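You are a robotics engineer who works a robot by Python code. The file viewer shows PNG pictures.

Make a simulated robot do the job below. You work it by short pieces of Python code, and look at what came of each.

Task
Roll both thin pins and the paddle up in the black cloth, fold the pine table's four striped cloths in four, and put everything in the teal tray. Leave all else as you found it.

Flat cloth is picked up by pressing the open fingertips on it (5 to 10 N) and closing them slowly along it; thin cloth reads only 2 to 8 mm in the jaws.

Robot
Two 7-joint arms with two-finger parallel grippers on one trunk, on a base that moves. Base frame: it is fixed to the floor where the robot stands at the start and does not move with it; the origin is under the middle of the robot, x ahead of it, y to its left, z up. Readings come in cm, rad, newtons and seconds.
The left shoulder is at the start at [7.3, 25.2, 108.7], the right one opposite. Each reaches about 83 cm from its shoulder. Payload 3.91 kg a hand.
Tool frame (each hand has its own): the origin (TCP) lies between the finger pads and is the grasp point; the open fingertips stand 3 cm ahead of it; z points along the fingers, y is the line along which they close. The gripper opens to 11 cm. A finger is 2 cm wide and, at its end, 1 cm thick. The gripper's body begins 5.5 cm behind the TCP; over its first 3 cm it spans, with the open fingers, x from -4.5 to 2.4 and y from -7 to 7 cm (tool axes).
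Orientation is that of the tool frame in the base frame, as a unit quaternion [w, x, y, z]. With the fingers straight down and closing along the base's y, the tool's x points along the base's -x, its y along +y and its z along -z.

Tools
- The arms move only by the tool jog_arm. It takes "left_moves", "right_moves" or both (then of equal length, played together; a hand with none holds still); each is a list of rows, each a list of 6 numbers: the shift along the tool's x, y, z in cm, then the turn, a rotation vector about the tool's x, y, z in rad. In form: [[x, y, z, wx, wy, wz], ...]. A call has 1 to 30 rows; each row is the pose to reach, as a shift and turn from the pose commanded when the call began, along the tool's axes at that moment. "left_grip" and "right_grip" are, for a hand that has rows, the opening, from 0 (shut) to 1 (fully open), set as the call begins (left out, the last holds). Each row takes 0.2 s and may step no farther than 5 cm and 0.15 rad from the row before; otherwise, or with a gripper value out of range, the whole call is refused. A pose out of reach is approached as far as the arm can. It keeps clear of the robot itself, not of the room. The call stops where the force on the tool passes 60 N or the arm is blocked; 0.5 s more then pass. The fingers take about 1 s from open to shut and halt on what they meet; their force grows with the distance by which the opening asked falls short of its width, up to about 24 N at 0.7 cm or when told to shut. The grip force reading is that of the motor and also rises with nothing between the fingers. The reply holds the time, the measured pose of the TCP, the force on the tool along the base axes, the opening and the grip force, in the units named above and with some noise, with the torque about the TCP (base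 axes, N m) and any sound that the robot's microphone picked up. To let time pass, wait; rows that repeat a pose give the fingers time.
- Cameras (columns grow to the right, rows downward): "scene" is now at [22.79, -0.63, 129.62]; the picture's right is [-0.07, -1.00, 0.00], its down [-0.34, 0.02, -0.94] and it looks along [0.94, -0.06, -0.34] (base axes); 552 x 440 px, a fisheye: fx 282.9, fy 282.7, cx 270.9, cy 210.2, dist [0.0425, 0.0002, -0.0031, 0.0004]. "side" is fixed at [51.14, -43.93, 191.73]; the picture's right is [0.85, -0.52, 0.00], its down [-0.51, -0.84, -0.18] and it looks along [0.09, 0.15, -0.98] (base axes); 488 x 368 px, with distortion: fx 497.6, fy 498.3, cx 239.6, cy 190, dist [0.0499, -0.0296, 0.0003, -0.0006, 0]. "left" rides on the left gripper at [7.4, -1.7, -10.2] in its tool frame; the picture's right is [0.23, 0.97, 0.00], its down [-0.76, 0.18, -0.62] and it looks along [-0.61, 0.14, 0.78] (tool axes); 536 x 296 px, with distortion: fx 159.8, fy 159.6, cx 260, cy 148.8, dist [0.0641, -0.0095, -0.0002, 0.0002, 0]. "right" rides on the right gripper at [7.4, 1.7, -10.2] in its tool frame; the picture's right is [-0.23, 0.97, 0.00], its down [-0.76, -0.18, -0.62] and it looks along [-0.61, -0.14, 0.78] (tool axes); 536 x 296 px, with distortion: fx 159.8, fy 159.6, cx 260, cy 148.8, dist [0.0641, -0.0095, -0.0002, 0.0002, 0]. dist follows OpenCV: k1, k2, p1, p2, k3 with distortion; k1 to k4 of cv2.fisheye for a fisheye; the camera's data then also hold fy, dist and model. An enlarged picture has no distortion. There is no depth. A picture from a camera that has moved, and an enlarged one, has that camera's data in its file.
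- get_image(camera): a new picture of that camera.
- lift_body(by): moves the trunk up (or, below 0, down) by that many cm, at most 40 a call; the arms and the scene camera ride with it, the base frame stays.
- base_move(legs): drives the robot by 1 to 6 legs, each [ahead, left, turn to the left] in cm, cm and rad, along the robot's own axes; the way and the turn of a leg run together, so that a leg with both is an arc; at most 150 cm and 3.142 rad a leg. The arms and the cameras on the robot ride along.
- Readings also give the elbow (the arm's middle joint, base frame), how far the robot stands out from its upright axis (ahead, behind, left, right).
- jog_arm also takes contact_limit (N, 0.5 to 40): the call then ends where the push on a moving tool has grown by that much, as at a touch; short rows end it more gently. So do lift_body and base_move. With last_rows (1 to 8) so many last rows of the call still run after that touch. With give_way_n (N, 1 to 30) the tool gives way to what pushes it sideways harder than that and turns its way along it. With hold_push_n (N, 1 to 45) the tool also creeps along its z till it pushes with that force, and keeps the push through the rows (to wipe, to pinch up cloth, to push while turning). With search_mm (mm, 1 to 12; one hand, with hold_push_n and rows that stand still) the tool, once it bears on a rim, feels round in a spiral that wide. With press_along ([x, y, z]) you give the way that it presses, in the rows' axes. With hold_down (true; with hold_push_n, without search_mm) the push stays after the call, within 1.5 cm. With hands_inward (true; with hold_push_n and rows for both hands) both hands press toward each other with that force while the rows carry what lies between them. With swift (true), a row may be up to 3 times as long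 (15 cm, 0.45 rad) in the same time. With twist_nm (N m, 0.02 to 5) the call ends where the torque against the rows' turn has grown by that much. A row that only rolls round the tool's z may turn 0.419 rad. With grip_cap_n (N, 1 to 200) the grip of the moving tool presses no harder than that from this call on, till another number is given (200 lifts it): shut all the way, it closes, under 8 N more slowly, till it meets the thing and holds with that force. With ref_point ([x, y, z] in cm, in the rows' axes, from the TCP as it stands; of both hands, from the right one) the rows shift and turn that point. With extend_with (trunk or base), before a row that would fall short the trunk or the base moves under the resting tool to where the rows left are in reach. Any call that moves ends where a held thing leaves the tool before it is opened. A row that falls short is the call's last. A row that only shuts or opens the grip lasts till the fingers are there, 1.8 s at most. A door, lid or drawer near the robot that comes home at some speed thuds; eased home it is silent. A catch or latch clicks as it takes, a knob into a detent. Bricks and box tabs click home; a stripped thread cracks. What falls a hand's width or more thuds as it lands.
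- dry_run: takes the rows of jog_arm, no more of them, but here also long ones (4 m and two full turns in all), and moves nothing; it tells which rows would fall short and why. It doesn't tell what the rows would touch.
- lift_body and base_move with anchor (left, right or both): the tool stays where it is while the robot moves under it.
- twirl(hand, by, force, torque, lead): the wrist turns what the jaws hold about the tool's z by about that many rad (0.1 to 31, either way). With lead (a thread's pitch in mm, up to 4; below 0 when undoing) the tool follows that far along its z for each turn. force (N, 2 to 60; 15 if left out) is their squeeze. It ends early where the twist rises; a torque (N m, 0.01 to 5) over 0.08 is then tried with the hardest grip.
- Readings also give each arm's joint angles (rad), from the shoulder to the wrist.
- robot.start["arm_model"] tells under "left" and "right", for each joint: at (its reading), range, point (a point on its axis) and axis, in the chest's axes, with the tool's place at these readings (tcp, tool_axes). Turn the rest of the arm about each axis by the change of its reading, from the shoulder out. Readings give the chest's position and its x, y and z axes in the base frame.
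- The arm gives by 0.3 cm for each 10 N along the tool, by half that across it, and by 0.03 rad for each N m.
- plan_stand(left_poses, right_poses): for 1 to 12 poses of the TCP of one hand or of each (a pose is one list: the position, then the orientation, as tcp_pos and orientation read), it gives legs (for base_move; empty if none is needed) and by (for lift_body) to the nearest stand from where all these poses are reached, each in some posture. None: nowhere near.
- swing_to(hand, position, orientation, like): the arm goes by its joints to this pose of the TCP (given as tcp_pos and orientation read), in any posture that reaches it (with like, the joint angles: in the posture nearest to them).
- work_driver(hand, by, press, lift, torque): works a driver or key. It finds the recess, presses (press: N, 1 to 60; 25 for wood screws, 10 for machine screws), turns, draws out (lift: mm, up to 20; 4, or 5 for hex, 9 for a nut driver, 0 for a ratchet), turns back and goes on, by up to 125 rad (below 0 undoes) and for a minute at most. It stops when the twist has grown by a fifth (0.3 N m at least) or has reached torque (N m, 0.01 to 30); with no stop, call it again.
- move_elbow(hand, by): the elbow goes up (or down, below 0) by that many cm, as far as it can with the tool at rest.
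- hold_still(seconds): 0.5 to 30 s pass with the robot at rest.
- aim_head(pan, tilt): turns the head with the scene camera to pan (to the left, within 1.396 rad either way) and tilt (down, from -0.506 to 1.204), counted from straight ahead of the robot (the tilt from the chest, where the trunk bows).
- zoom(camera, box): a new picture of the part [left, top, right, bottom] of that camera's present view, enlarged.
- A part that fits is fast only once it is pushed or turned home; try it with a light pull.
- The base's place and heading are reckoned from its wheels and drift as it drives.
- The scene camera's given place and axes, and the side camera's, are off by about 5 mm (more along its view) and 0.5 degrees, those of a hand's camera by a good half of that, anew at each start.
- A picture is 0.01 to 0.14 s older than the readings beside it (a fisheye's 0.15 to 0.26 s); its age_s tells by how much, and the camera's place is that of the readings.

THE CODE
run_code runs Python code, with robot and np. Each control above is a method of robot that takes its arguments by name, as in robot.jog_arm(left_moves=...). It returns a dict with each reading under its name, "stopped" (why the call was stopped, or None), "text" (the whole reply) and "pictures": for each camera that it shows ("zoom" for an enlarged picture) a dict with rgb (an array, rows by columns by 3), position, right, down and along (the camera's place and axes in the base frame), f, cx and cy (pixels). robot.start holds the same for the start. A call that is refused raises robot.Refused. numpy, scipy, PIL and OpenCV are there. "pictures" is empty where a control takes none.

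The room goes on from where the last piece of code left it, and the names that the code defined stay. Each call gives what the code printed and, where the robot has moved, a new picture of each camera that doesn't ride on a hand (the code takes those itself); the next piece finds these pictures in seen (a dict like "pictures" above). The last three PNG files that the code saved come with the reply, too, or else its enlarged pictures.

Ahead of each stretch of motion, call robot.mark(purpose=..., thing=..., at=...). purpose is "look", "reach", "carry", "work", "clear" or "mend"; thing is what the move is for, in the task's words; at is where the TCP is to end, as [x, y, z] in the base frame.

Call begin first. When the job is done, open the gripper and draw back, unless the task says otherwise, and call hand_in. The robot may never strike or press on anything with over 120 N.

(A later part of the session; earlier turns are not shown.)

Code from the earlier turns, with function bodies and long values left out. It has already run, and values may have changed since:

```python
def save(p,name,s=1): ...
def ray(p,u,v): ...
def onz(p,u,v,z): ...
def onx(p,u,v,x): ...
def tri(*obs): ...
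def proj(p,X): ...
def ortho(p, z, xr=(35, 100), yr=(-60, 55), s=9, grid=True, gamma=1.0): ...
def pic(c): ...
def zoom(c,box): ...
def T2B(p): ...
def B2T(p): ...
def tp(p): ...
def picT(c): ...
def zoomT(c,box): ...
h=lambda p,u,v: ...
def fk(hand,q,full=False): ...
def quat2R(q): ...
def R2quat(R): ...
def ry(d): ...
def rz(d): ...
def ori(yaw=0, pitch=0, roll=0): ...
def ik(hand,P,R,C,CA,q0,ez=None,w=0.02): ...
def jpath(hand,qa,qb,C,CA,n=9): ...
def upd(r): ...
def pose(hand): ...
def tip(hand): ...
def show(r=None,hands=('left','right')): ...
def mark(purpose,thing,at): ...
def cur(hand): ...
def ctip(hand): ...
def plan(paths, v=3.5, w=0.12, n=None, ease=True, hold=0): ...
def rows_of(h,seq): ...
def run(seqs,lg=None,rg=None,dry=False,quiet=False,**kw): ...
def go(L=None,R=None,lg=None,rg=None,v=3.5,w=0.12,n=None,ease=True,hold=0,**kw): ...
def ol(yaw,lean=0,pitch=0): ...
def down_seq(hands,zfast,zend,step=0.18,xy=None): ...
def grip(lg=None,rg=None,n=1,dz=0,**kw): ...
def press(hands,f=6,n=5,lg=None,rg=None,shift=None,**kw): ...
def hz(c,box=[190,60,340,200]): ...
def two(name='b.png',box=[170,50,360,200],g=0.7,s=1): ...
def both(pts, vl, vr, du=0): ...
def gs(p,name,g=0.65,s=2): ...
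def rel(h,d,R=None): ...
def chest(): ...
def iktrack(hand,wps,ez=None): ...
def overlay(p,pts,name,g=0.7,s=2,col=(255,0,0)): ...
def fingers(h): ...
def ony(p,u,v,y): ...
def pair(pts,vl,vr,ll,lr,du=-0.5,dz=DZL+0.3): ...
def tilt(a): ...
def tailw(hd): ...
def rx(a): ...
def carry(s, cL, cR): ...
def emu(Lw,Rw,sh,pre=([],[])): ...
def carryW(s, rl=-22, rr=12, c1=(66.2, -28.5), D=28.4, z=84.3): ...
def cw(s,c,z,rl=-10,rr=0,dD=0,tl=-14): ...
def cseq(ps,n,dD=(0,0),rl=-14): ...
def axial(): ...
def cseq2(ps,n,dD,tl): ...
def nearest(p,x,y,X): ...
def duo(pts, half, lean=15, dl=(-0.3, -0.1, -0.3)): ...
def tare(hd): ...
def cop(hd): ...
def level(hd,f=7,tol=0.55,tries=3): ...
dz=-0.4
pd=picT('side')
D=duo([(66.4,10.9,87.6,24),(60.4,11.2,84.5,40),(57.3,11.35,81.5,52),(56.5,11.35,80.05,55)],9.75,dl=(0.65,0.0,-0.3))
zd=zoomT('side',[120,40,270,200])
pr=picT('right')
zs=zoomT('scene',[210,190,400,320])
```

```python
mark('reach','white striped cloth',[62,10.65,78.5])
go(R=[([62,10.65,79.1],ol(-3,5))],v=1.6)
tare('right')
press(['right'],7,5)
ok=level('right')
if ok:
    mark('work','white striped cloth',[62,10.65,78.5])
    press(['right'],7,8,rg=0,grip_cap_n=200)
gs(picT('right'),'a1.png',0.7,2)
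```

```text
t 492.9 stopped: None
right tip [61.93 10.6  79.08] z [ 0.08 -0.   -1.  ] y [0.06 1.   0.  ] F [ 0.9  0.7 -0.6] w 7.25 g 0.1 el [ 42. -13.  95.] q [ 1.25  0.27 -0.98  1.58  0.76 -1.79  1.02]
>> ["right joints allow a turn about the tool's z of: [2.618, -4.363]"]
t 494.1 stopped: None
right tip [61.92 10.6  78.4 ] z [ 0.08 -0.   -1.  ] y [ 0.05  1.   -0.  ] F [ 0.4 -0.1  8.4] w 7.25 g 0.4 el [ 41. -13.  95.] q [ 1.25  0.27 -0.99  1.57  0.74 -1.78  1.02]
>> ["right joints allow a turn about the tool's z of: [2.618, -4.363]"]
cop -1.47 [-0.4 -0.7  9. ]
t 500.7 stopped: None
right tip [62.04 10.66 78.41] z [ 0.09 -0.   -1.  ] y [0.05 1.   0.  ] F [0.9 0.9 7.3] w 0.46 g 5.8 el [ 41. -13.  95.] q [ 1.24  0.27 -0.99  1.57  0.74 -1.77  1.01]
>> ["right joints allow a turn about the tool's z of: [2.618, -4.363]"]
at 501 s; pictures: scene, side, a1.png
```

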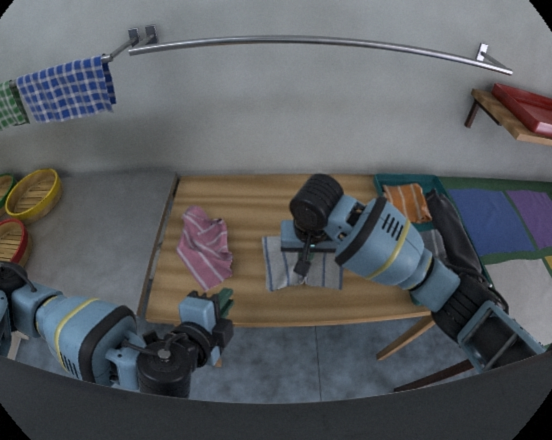

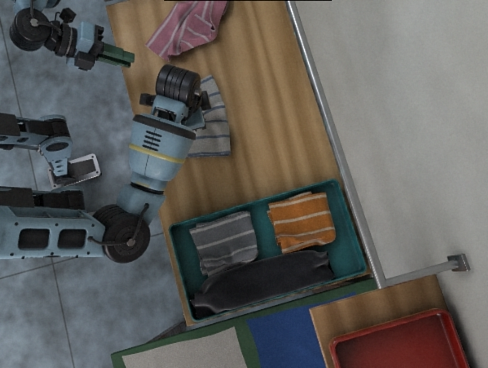

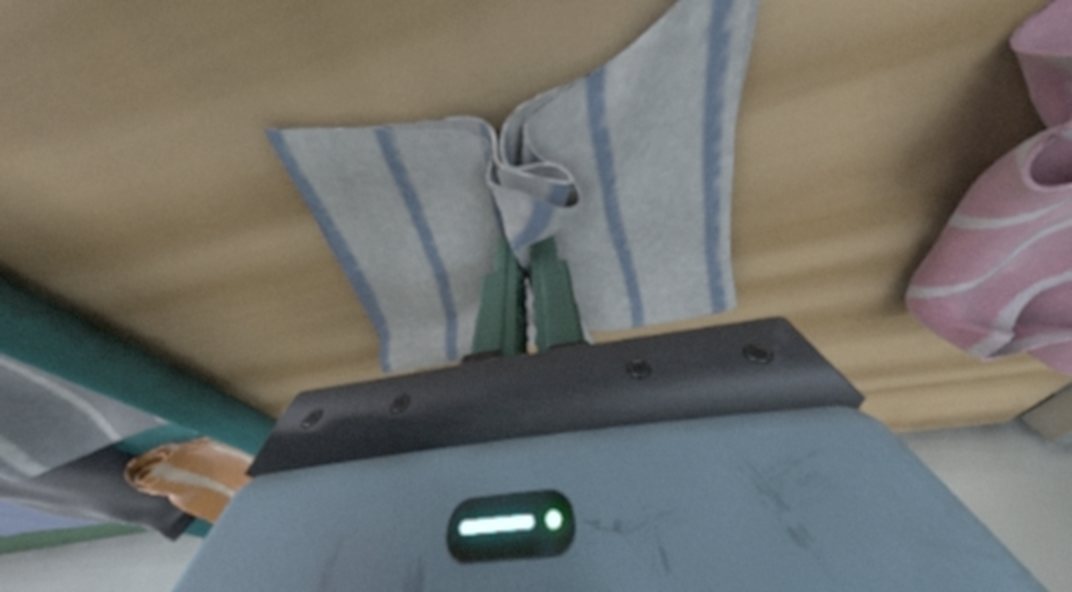

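```python
W1=[([62.5,10.4,84],ol(-3,7)),([65,7.5,90.3],ol(-2,11)),([73,-8,91.8],rx(-4)@ol(0,11)),([78.0,-26.5,91.5],rx(-10)@ol(0,10))]
W2=[([78.1,-25.0,88.6],rx(-12)@ol(0,9)),([78.2,-21.3,84.8],rx(-19)@ol(0,9)),([78.2,-17.0,81.3],rx(-29)@ol(0,9))]
go(R=W1,v=3.2,dry=True)
print(emu(None,W1+W2,(0,0)))
for p,R in W1+W2:
    w=np.array(p)-22*R[:,2]; print(w.round(1),np.linalg.norm(w-[16.7,-7,116.7]).round(1))
```

```text
every row is in reach
every row is in reach
[ 59.8  10.5 105.8] 47.8
[ 60.8   7.6 111.9] 46.7
[ 68.8  -6.5 113.3] 52.2
[ 74.2 -22.7 112.8] 59.7
[ 74.7 -20.5 109.9] 59.9
[ 74.8 -14.2 105.3] 59.6
[ 74.8  -6.5 100.3] 60.3
at 501 s; pictures: scene, side
```

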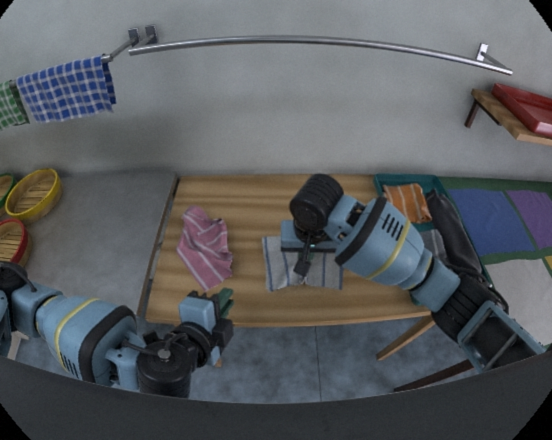

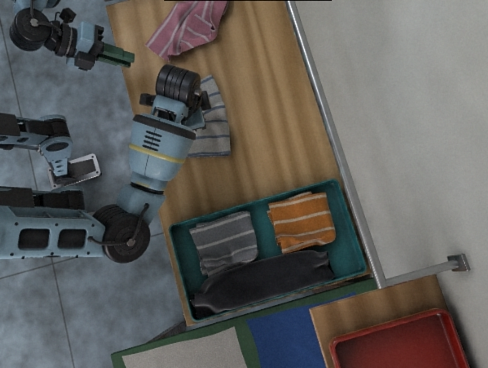

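```python
mark('carry','white striped cloth',W2[-1][0])
go(R=W1,v=3.0)
z1=zoomT('scene',[370,140,480,250]); gs(z1,'a1.png',0.7,2)
gs(picT('right'),'a2.png',0.7,2)
z2=zoomT('side',[250,160,380,290]); gs(z2,'a3.png',0.7,1.6)
```

```text
t 504.9 stopped: None
right tip [ 77.91 -26.57  91.23] z [ 0.17 -0.17 -0.97] y [-0.    0.99 -0.17] F [ 0.7  0.8 -0.9] w 0.42 g 4.1 el [ 44. -25. 110.] q [ 1.73  0.67 -1.06  0.92  1.   -1.56  0.14]
>> ["right joints allow a turn about the tool's z of: [2.967, -3.142]"]
at 506 s; pictures: scene, side, a1.png, a2.png, a3.png
```

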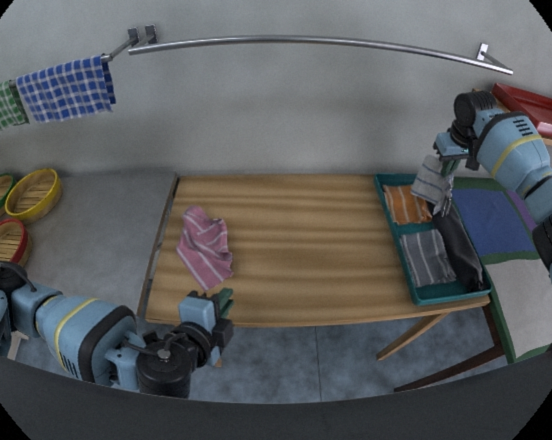

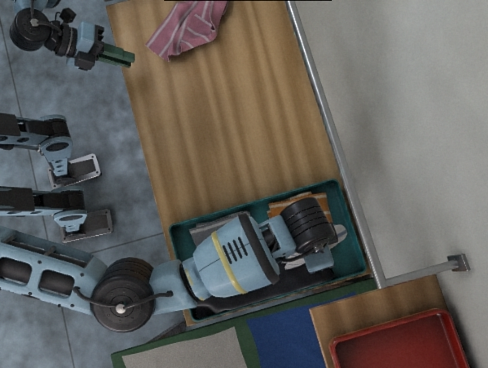

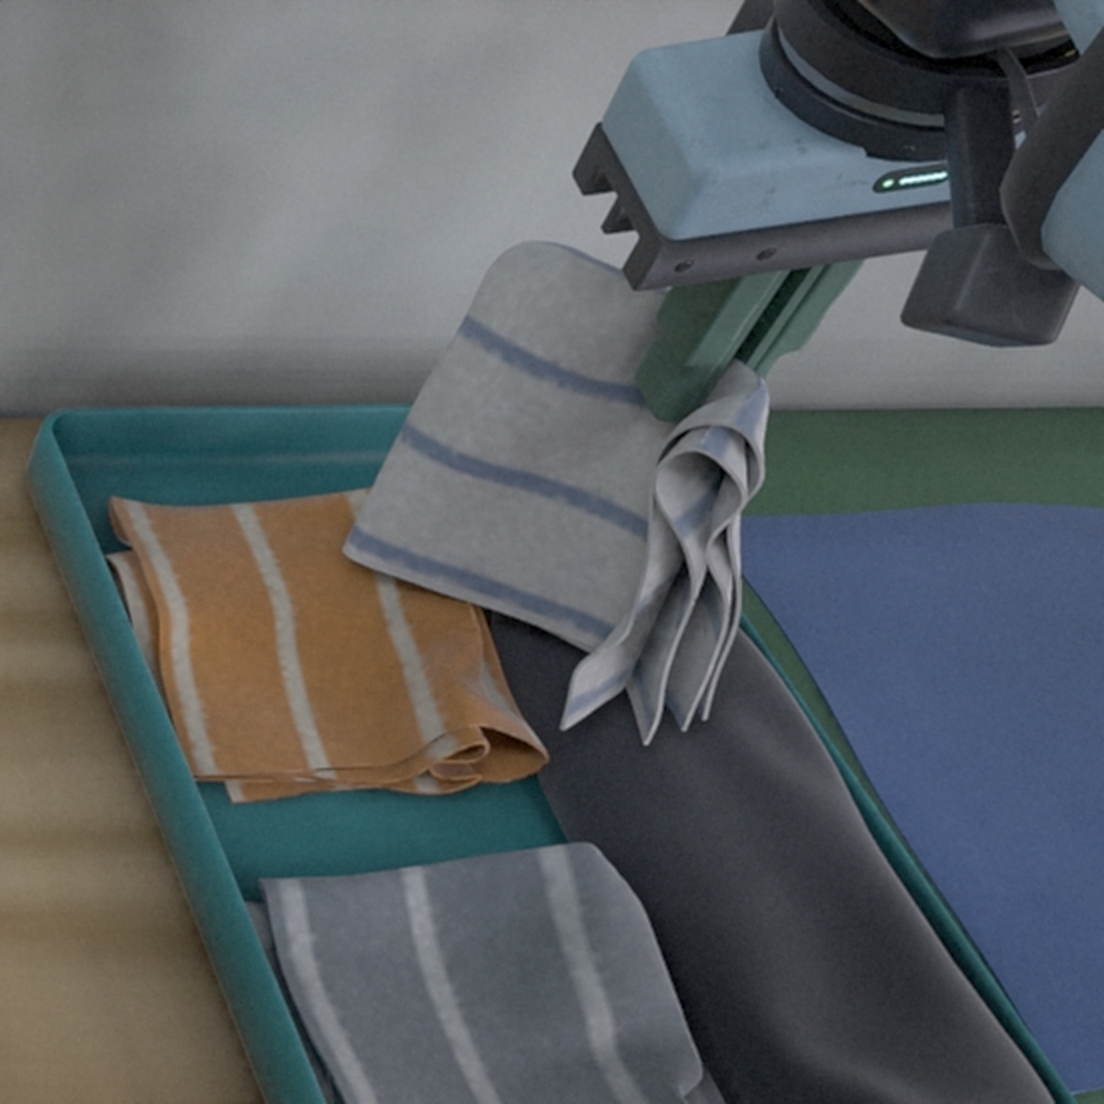

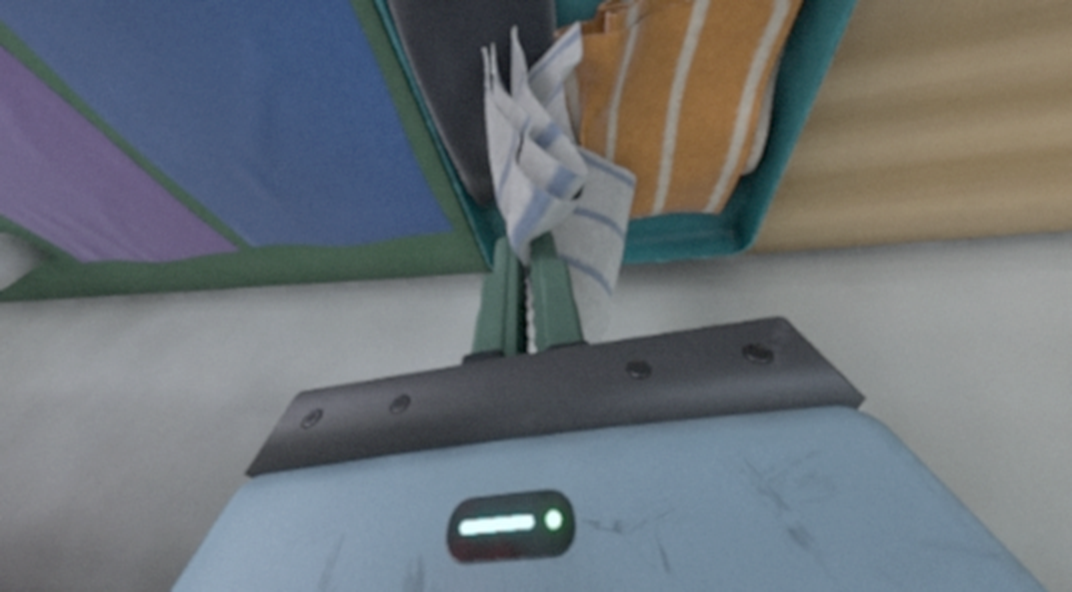

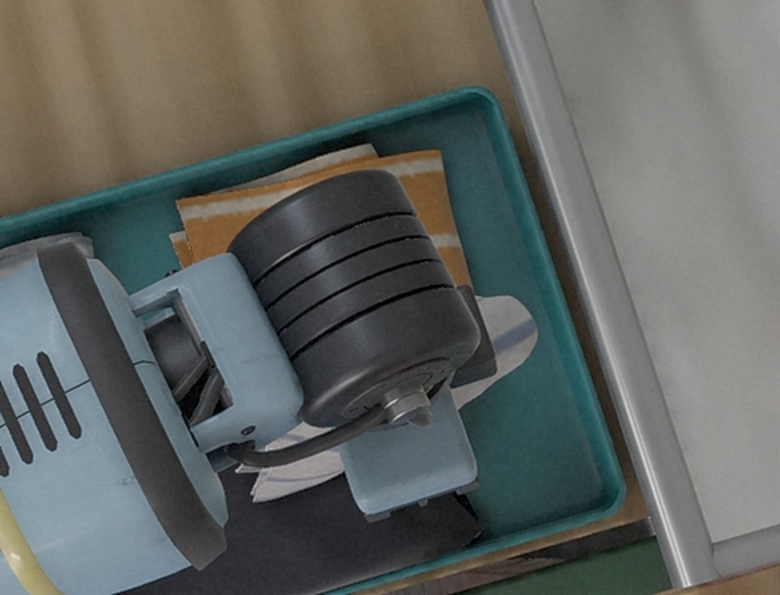

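```python
pr=picT('right')
print('farL',tri(h(z1,344,551),h(pr,636,177)))
print('nearL1',tri(h(z1,561,729),h(pr,581,22)))
print('nearL2',tri(h(z1,646,745),h(pr,515,27)))
print('nearR',tri(h(z1,685,731),h(pr,493,43)))
print('or near-left',tri(h(z1,196,780),h(z2,176*2/1.6,200*2/1.6)),'or far-left',tri(h(z1,109,498),h(z2,441*2/1.6,150*2/1.6)))
print('or kink top',tri(h(z1,470,727),h(pr,640,5)))
```

```text
farL (array([ 80.93, -20.43,  81.18]), [0.13, 0.13])
nearL1 (array([ 71.86, -23.6 ,  82.25]), [0.34, 0.34])
nearL2 (array([ 71.65, -26.78,  81.48]), [0.17, 0.17])
nearR (array([ 71.96, -28.  ,  81.82]), [0.18, 0.18])
or near-left (array([ 72.22, -13.45,  78.74]), [0.06, 0.06]) or far-left (array([ 85.88, -14.47,  78.69]), [0.28, 0.28])
or kink top (array([ 71.98, -20.9 ,  82.1 ]), [0.21, 0.21])
at 506 s; pictures: none, as the robot has not moved
```

```python
z1=zoomT('scene',[385,145,475,235]); gs(z1,'a1.png',0.7,2)
zr=zoomT('right',[210,0,350,180]); gs(zr,'a2.png',0.7,2)
gs(picT('left'),'a3.png',0.7,2)
```

```text
at 506 s; pictures: a1.png, a2.png, a3.png
```

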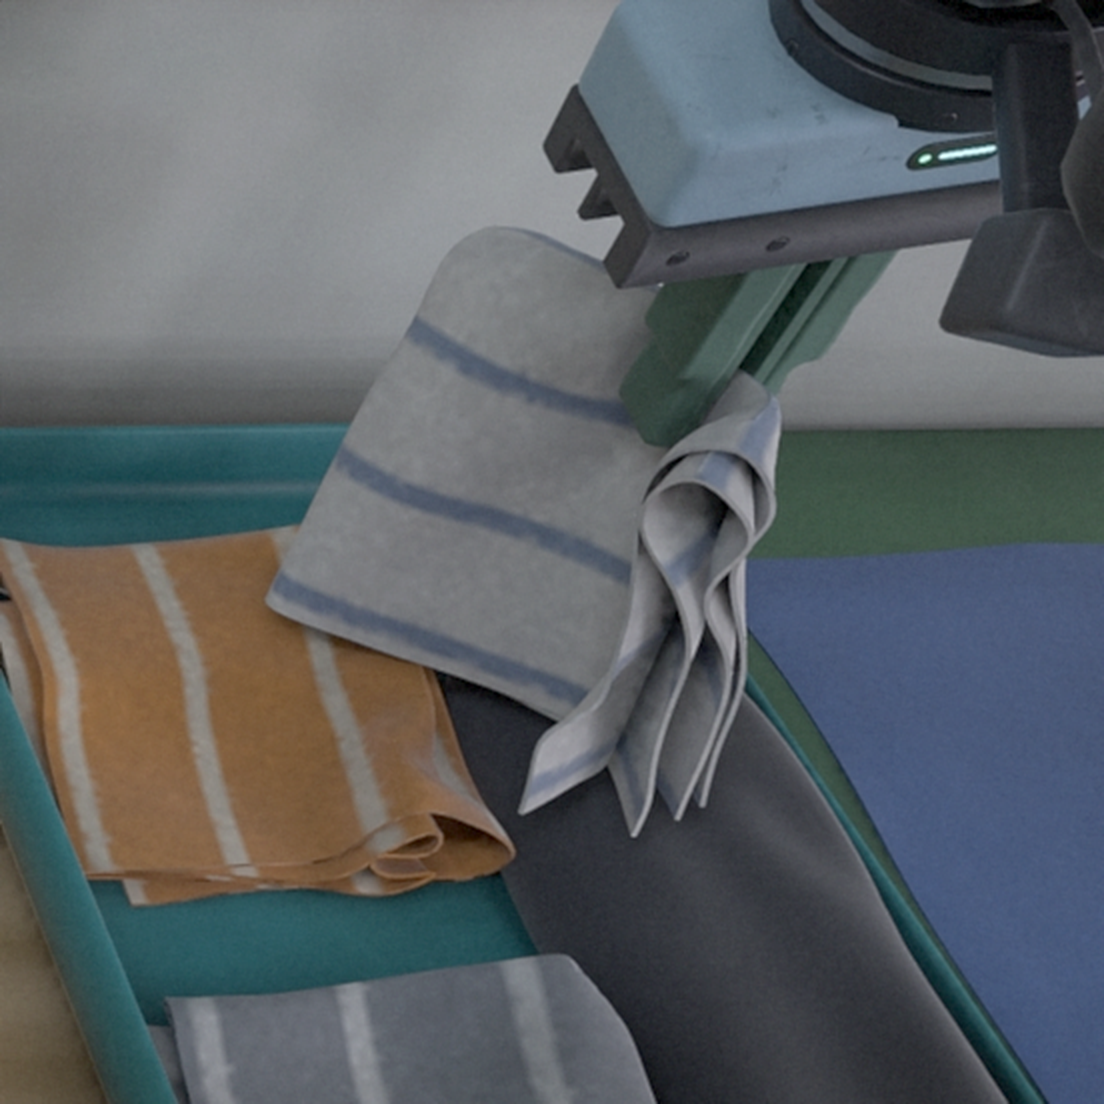

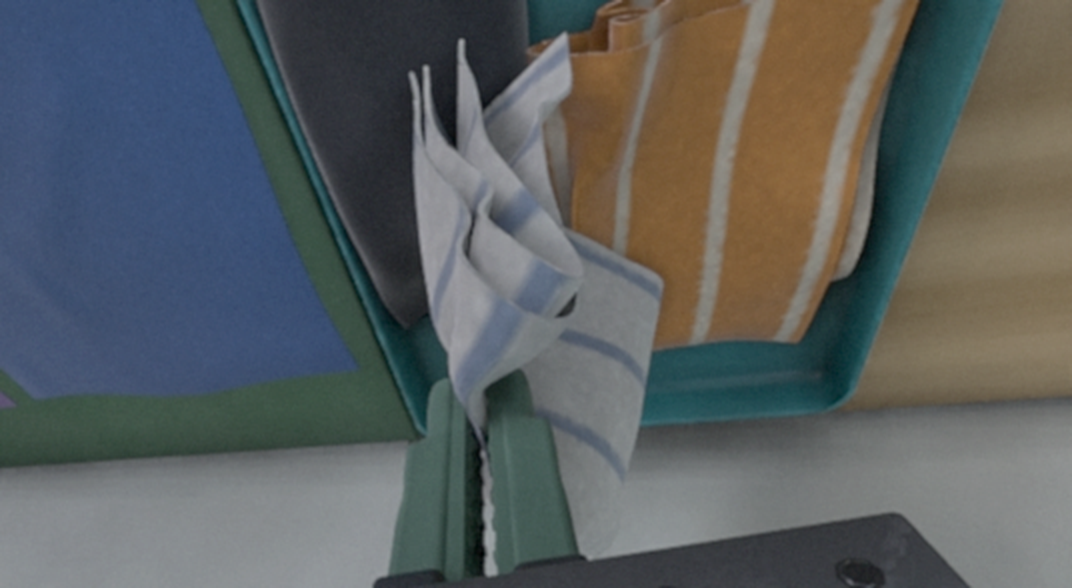

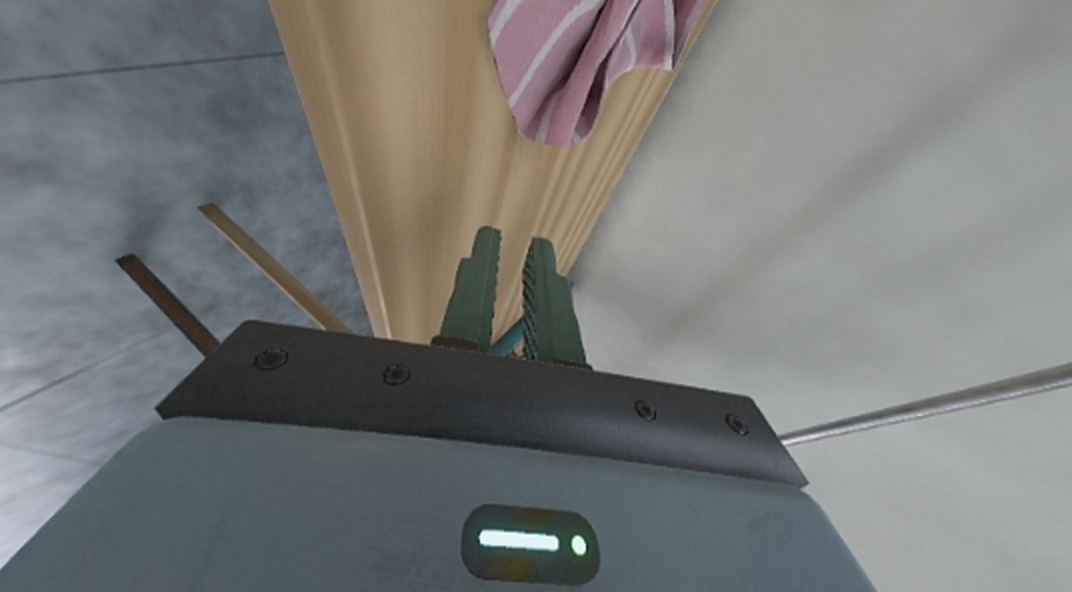

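```python
W=[([77.8,-28.5,93.0],rx(-16)@ol(0,10)),([77.8,-31.2,93.2],rx(-24)@ol(0,10))]
go(R=W,v=1.8)
z1=zoomT('scene',[385,140,485,240]); gs(z1,'a1.png',0.7,2)
zr=zoomT('right',[190,0,370,180]); gs(zr,'a2.png',0.7,2)
z2=zoomT('side',[250,180,380,310]); gs(z2,'a3.png',0.7,1.6)
```

```text
t 507.1 stopped: None
right tip [ 77.74 -31.29  92.93] z [ 0.17 -0.41 -0.9 ] y [-0.    0.91 -0.41] F [ 0.6  0.8 -1.3] w 0.42 g 4.6 el [ 43. -26. 111.] q [ 1.76  0.69 -1.16  0.94  0.82 -1.58  0.14]
>> ["right joints allow a turn about the tool's z of: [3.491, -3.142]"]
at 508 s; pictures: scene, side, a1.png, a2.png, a3.png
```

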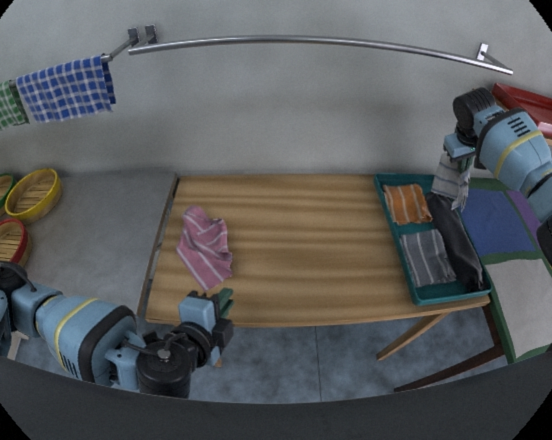

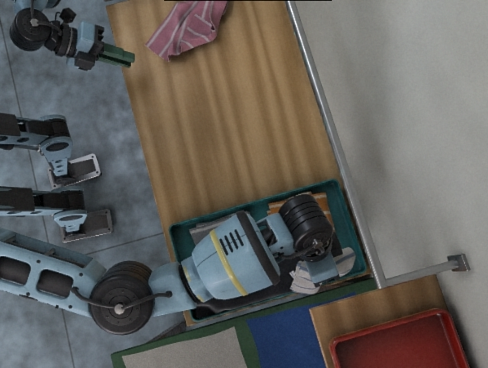

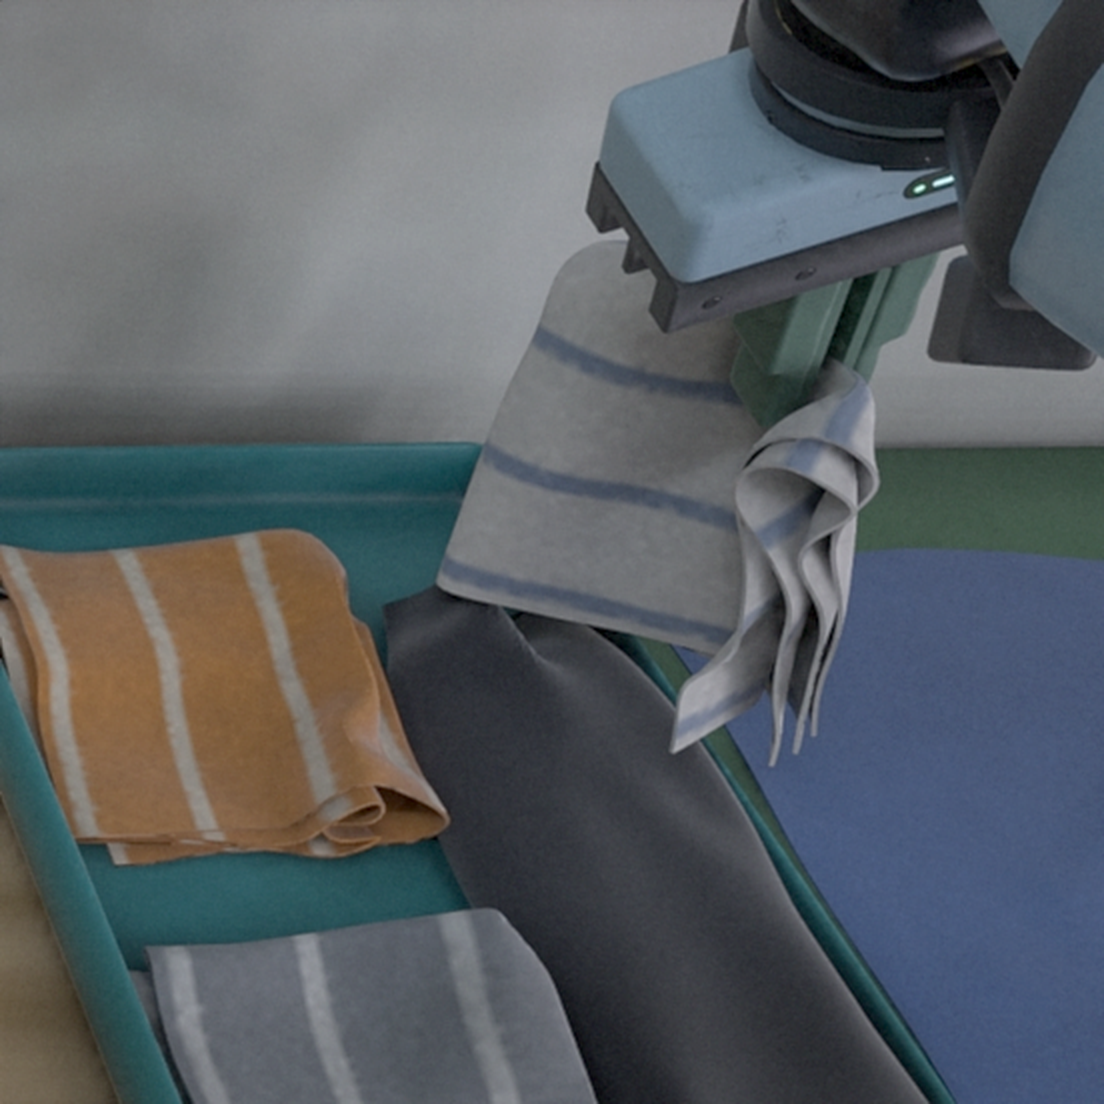

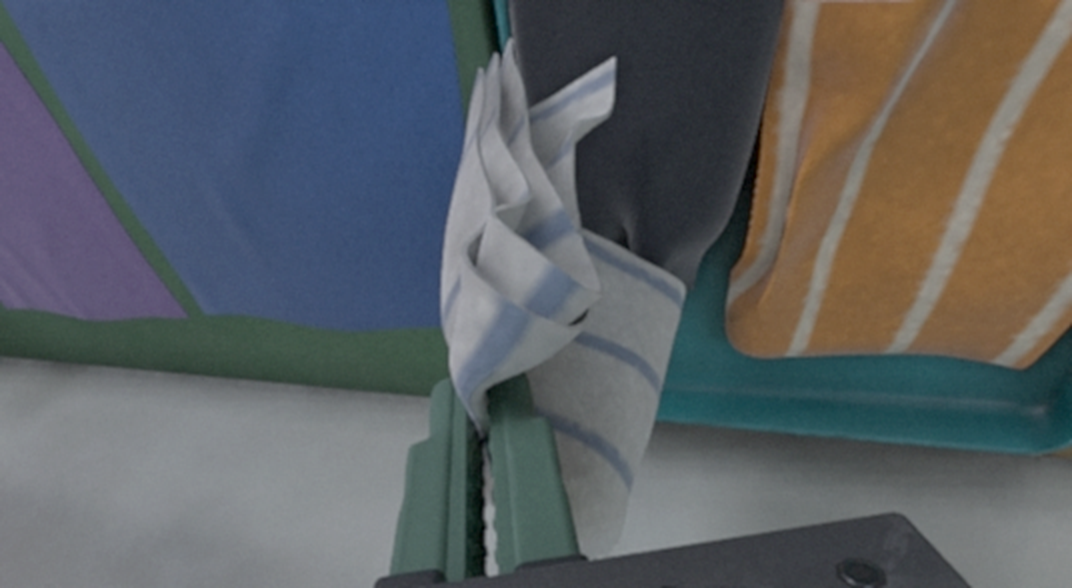

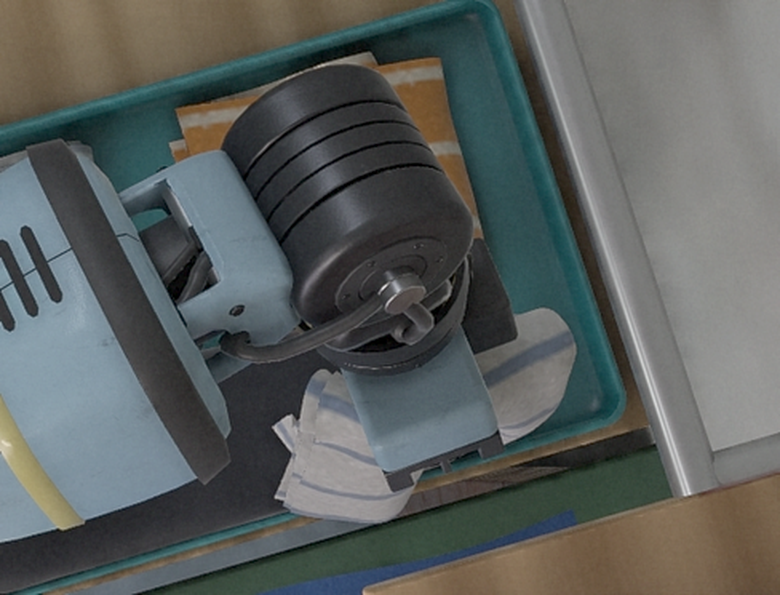

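```python
print('farL',tri(h(z1,438,586),h(zr,685,287)))
print('nearL1',tri(h(z1,671,753),h(zr,615,57)))
print('nearL2',tri(h(z1,773,767),h(zr,510,38)))
print('roll far bump',tri(h(z1,520,640),h(zr,626,225)))
print('orange far fold',tri(h(z1,300,531),h(zr,745,354)))
```

```text
farL (array([ 80.97, -27.03,  81.79]), [0.14, 0.14])
nearL1 (array([ 72.39, -29.51,  83.3 ]), [0.43, 0.43])
nearL2 (array([ 71.71, -32.57,  83.16]), [0.18, 0.18])
roll far bump (array([ 78.92, -29.42,  81.02]), [0.09, 0.09])
orange far fold (array([ 84.95, -24.38,  80.64]), [0.18, 0.18])
at 508 s; pictures: none, as the robot has not moved
```

```python
W=[([78.3,-30.4,90.9],rx(-25)@ol(0,10)),([78.4,-27.5,90.2],rx(-26)@ol(0,10)),([78.4,-23.5,89.0],rx(-27)@ol(0,9))]
go(R=W,v=1.5)
z1=zoomT('scene',[370,150,470,250]); gs(z1,'a1.png',0.7,2)
zr=zoomT('right',[160,0,370,180]); gs(zr,'a2.png',0.7,2)
z2=zoomT('side',[250,170,380,300]); gs(z2,'a3.png',0.7,1.6)
```

```text
t 511.0 stopped: None
right tip [ 78.37 -23.46  88.69] z [ 0.15 -0.45 -0.88] y [-0.    0.89 -0.45] F [ 0.5  0.8 -0.9] w 0.42 g 4.2 el [ 45. -22. 108.] q [ 1.71  0.55 -1.22  0.96  0.77 -1.61  0.31]
>> ["right joints allow a turn about the tool's z of: [3.316, -3.316]"]
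at 511 s; pictures: scene, side, a1.png, a2.png, a3.png
```

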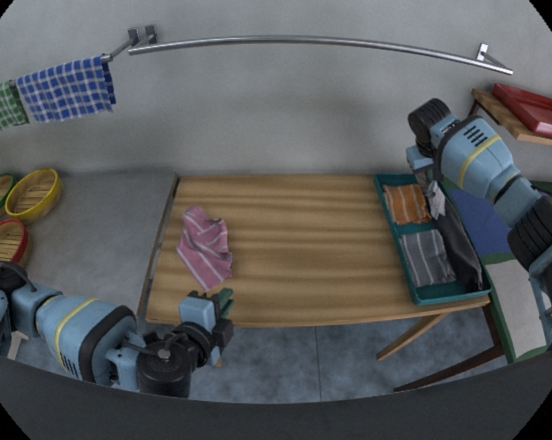

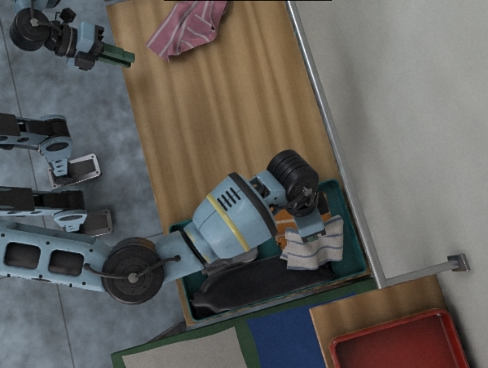

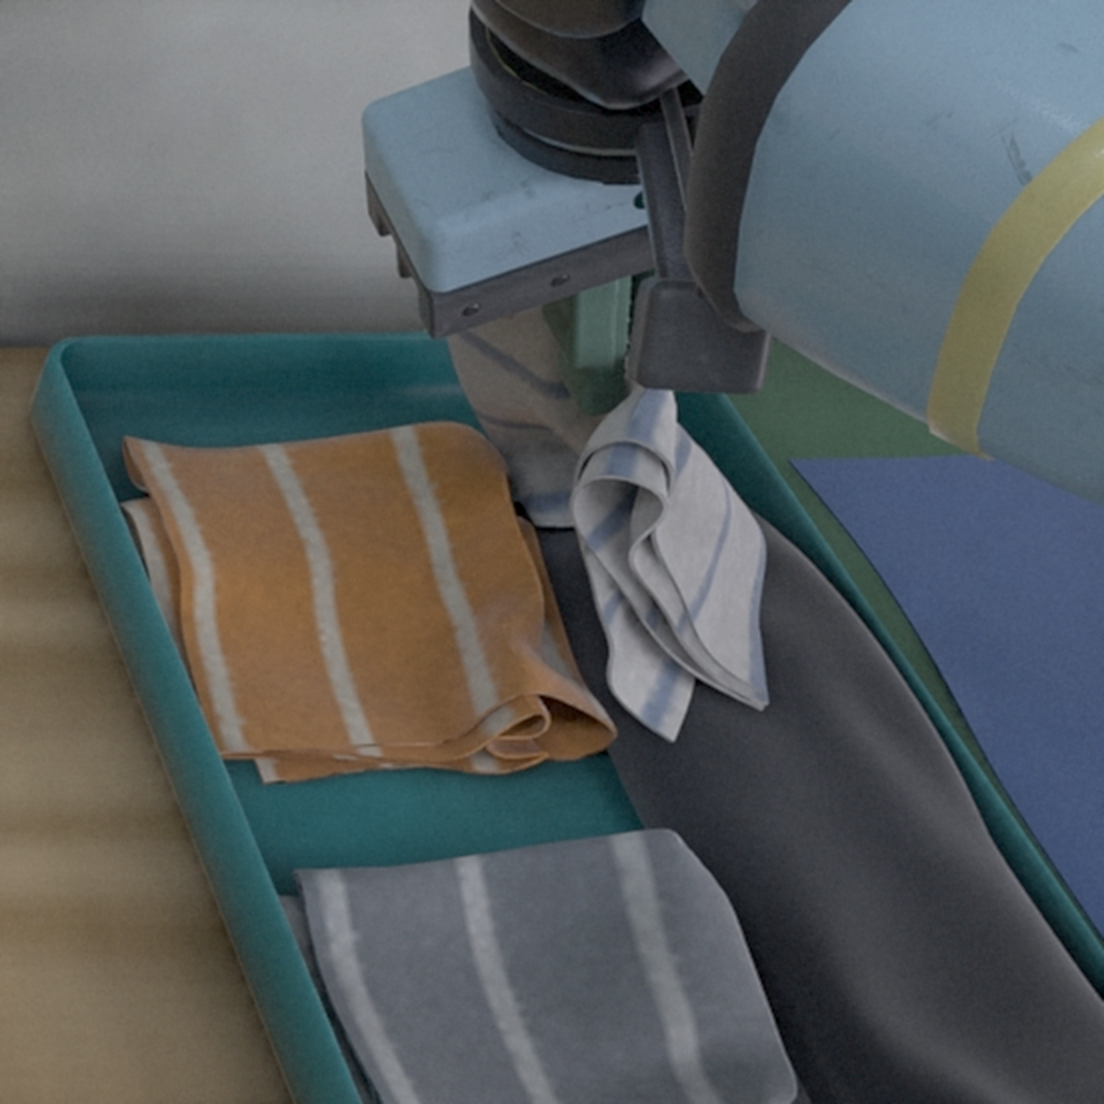

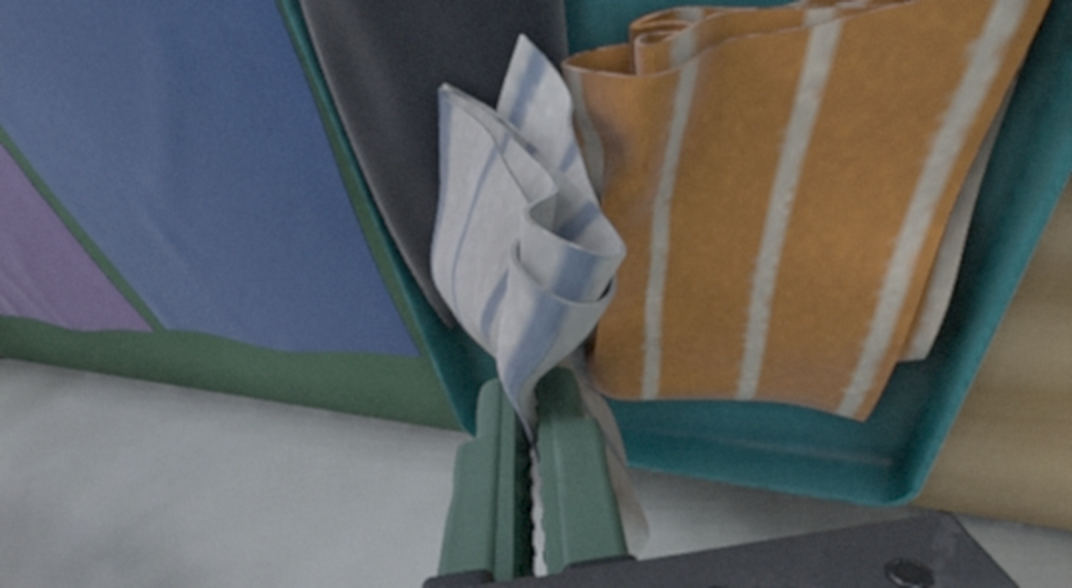

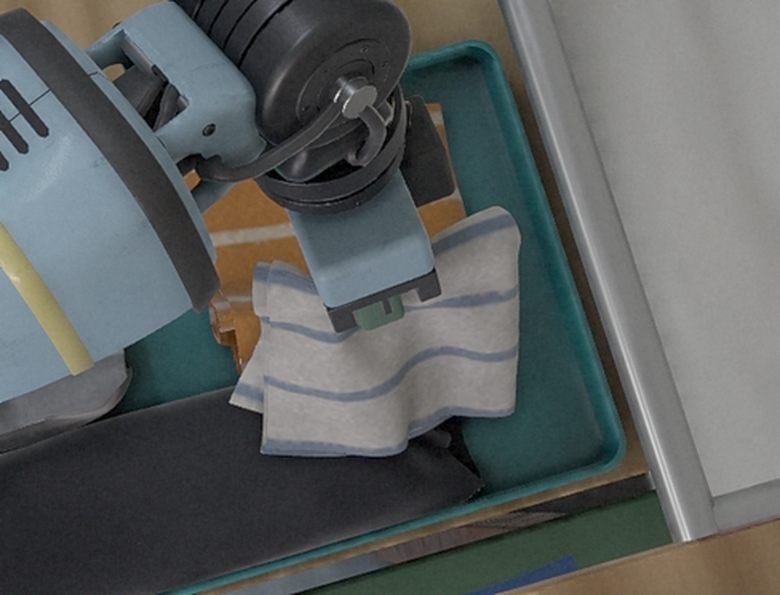

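```python
W=[([78.2,-19.8,85.3],rx(-29)@ol(0,9)),([77.9,-16.6,81.4],rx(-33)@ol(0,9))]
go(R=W,v=1.6)
z1=zoomT('scene',[365,150,465,250]); gs(z1,'a1.png',0.7,2)
zr=zoomT('right',[160,0,370,180]); gs(zr,'a2.png',0.7,2)
z2=zoomT('side',[250,160,380,290]); gs(z2,'a3.png',0.7,1.6)
```

```text
t 513.1 stopped: None
right tip [ 77.83 -16.64  81.02] z [ 0.16 -0.54 -0.83] y [ 0.    0.84 -0.55] F [ 0.3  0.6 -1.1] w 0.42 g 4.3 el [ 46. -16. 104.] q [ 1.61  0.38 -1.29  0.89  0.63 -1.57  0.48]
>> ["right joints allow a turn about the tool's z of: [2.967, -3.665]"]
at 513 s; pictures: scene, side, a1.png, a2.png, a3.png
```

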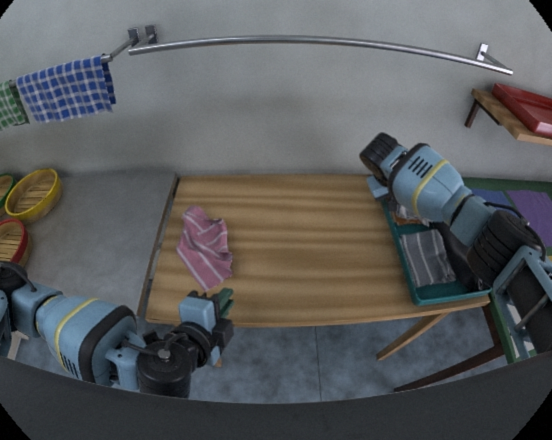

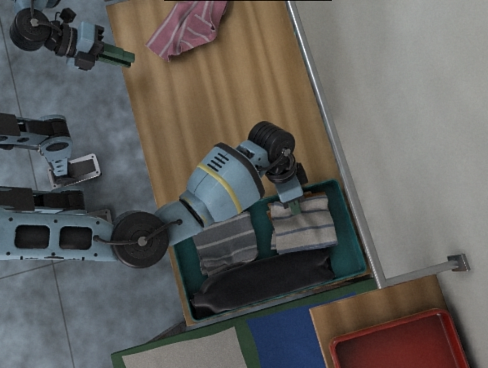

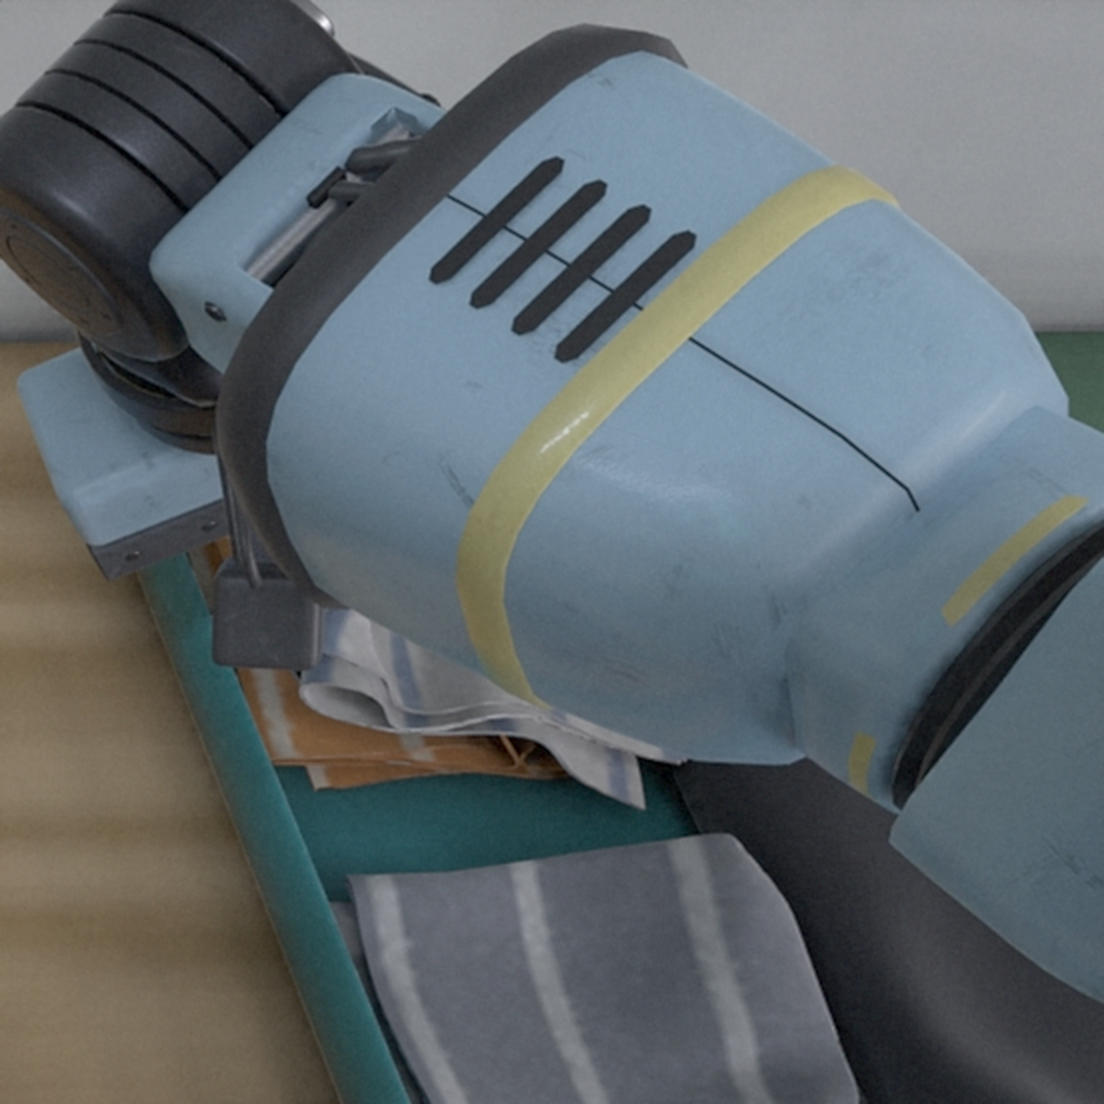

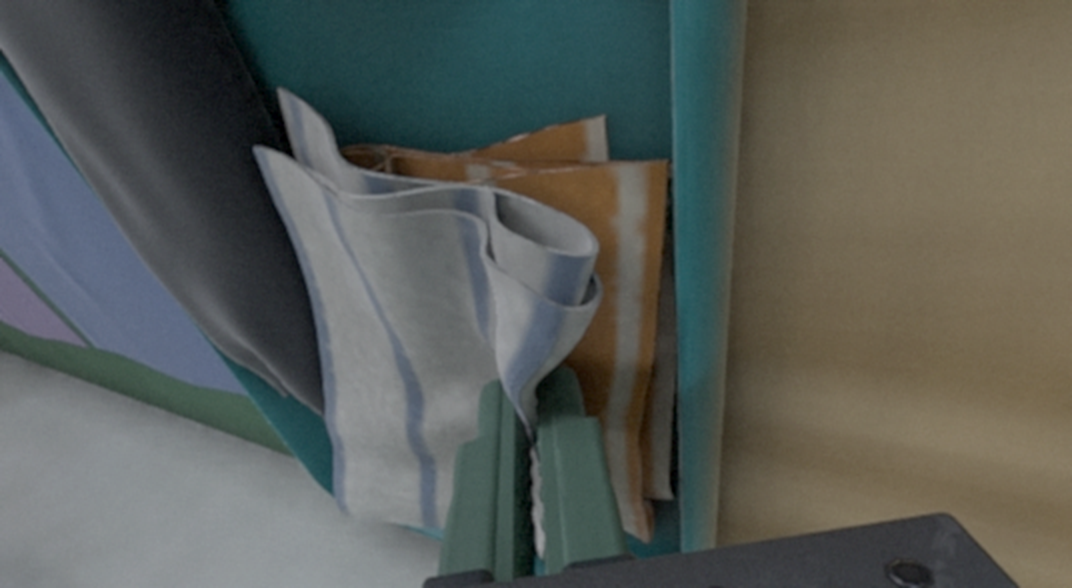

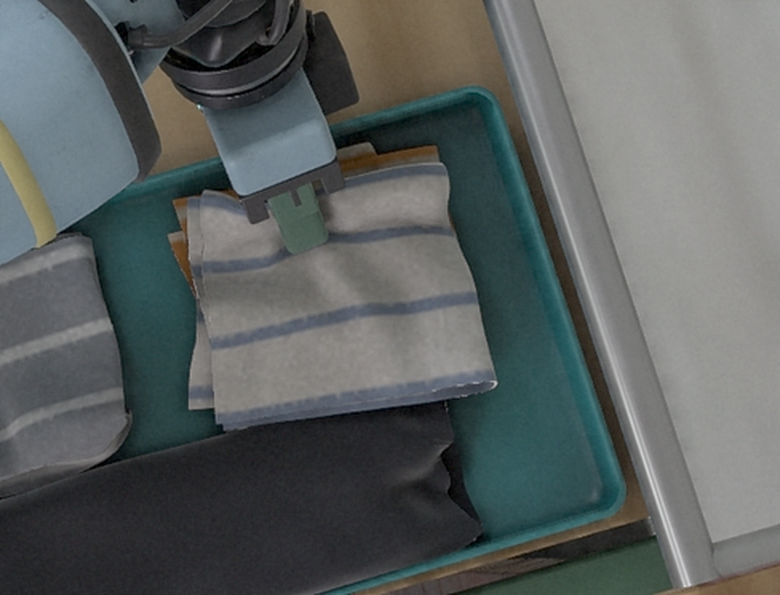

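```python
mark('clear','white striped cloth',[73,-6,89])
grip(rg=2.2,dz=0.3)
go(R=[([77.5,-14.2,84.0],rx(-28)@ol(0,9)),([73,-6,89],rx(-10)@ol(5,12))],v=1.9)
zr=zoomT('right',[60,40,300,220]); gs(zr,'a2.png',0.7,2)
z2=zoomT('side',[250,170,370,280]); gs(z2,'a3.png',0.7,2)
zp=zoomT('scene',[160,195,260,300]); 
zq=zoomT('side',[135,0,245,75]); gs(zq,'a1.png',0.7,2)
```

```text
t 514.1 stopped: None
right tip [ 77.84 -16.65  81.34] z [ 0.15 -0.54 -0.83] y [-0.01  0.84 -0.54] F [ 0.5  1.  -1.2] w 2.21 g 0.0 el [ 46. -16. 104.] q [ 1.61  0.38 -1.29  0.89  0.63 -1.58  0.47]
>> ["right joints allow a turn about the tool's z of: [2.967, -3.665]"]
t 516.3 stopped: None
right tip [73.   -6.09 88.74] z [ 0.21 -0.15 -0.97] y [-0.08  0.98 -0.17] F [ 0.7  0.7 -0.9] w 2.21 g 0.1 el [ 44. -21. 105.] q [ 1.58  0.53 -1.07  1.42  0.91 -1.72  0.61]
>> ["right joints allow a turn about the tool's z of: [3.316, -3.665]"]
at 516 s; pictures: scene, side, a2.png, a3.png, a1.png
```

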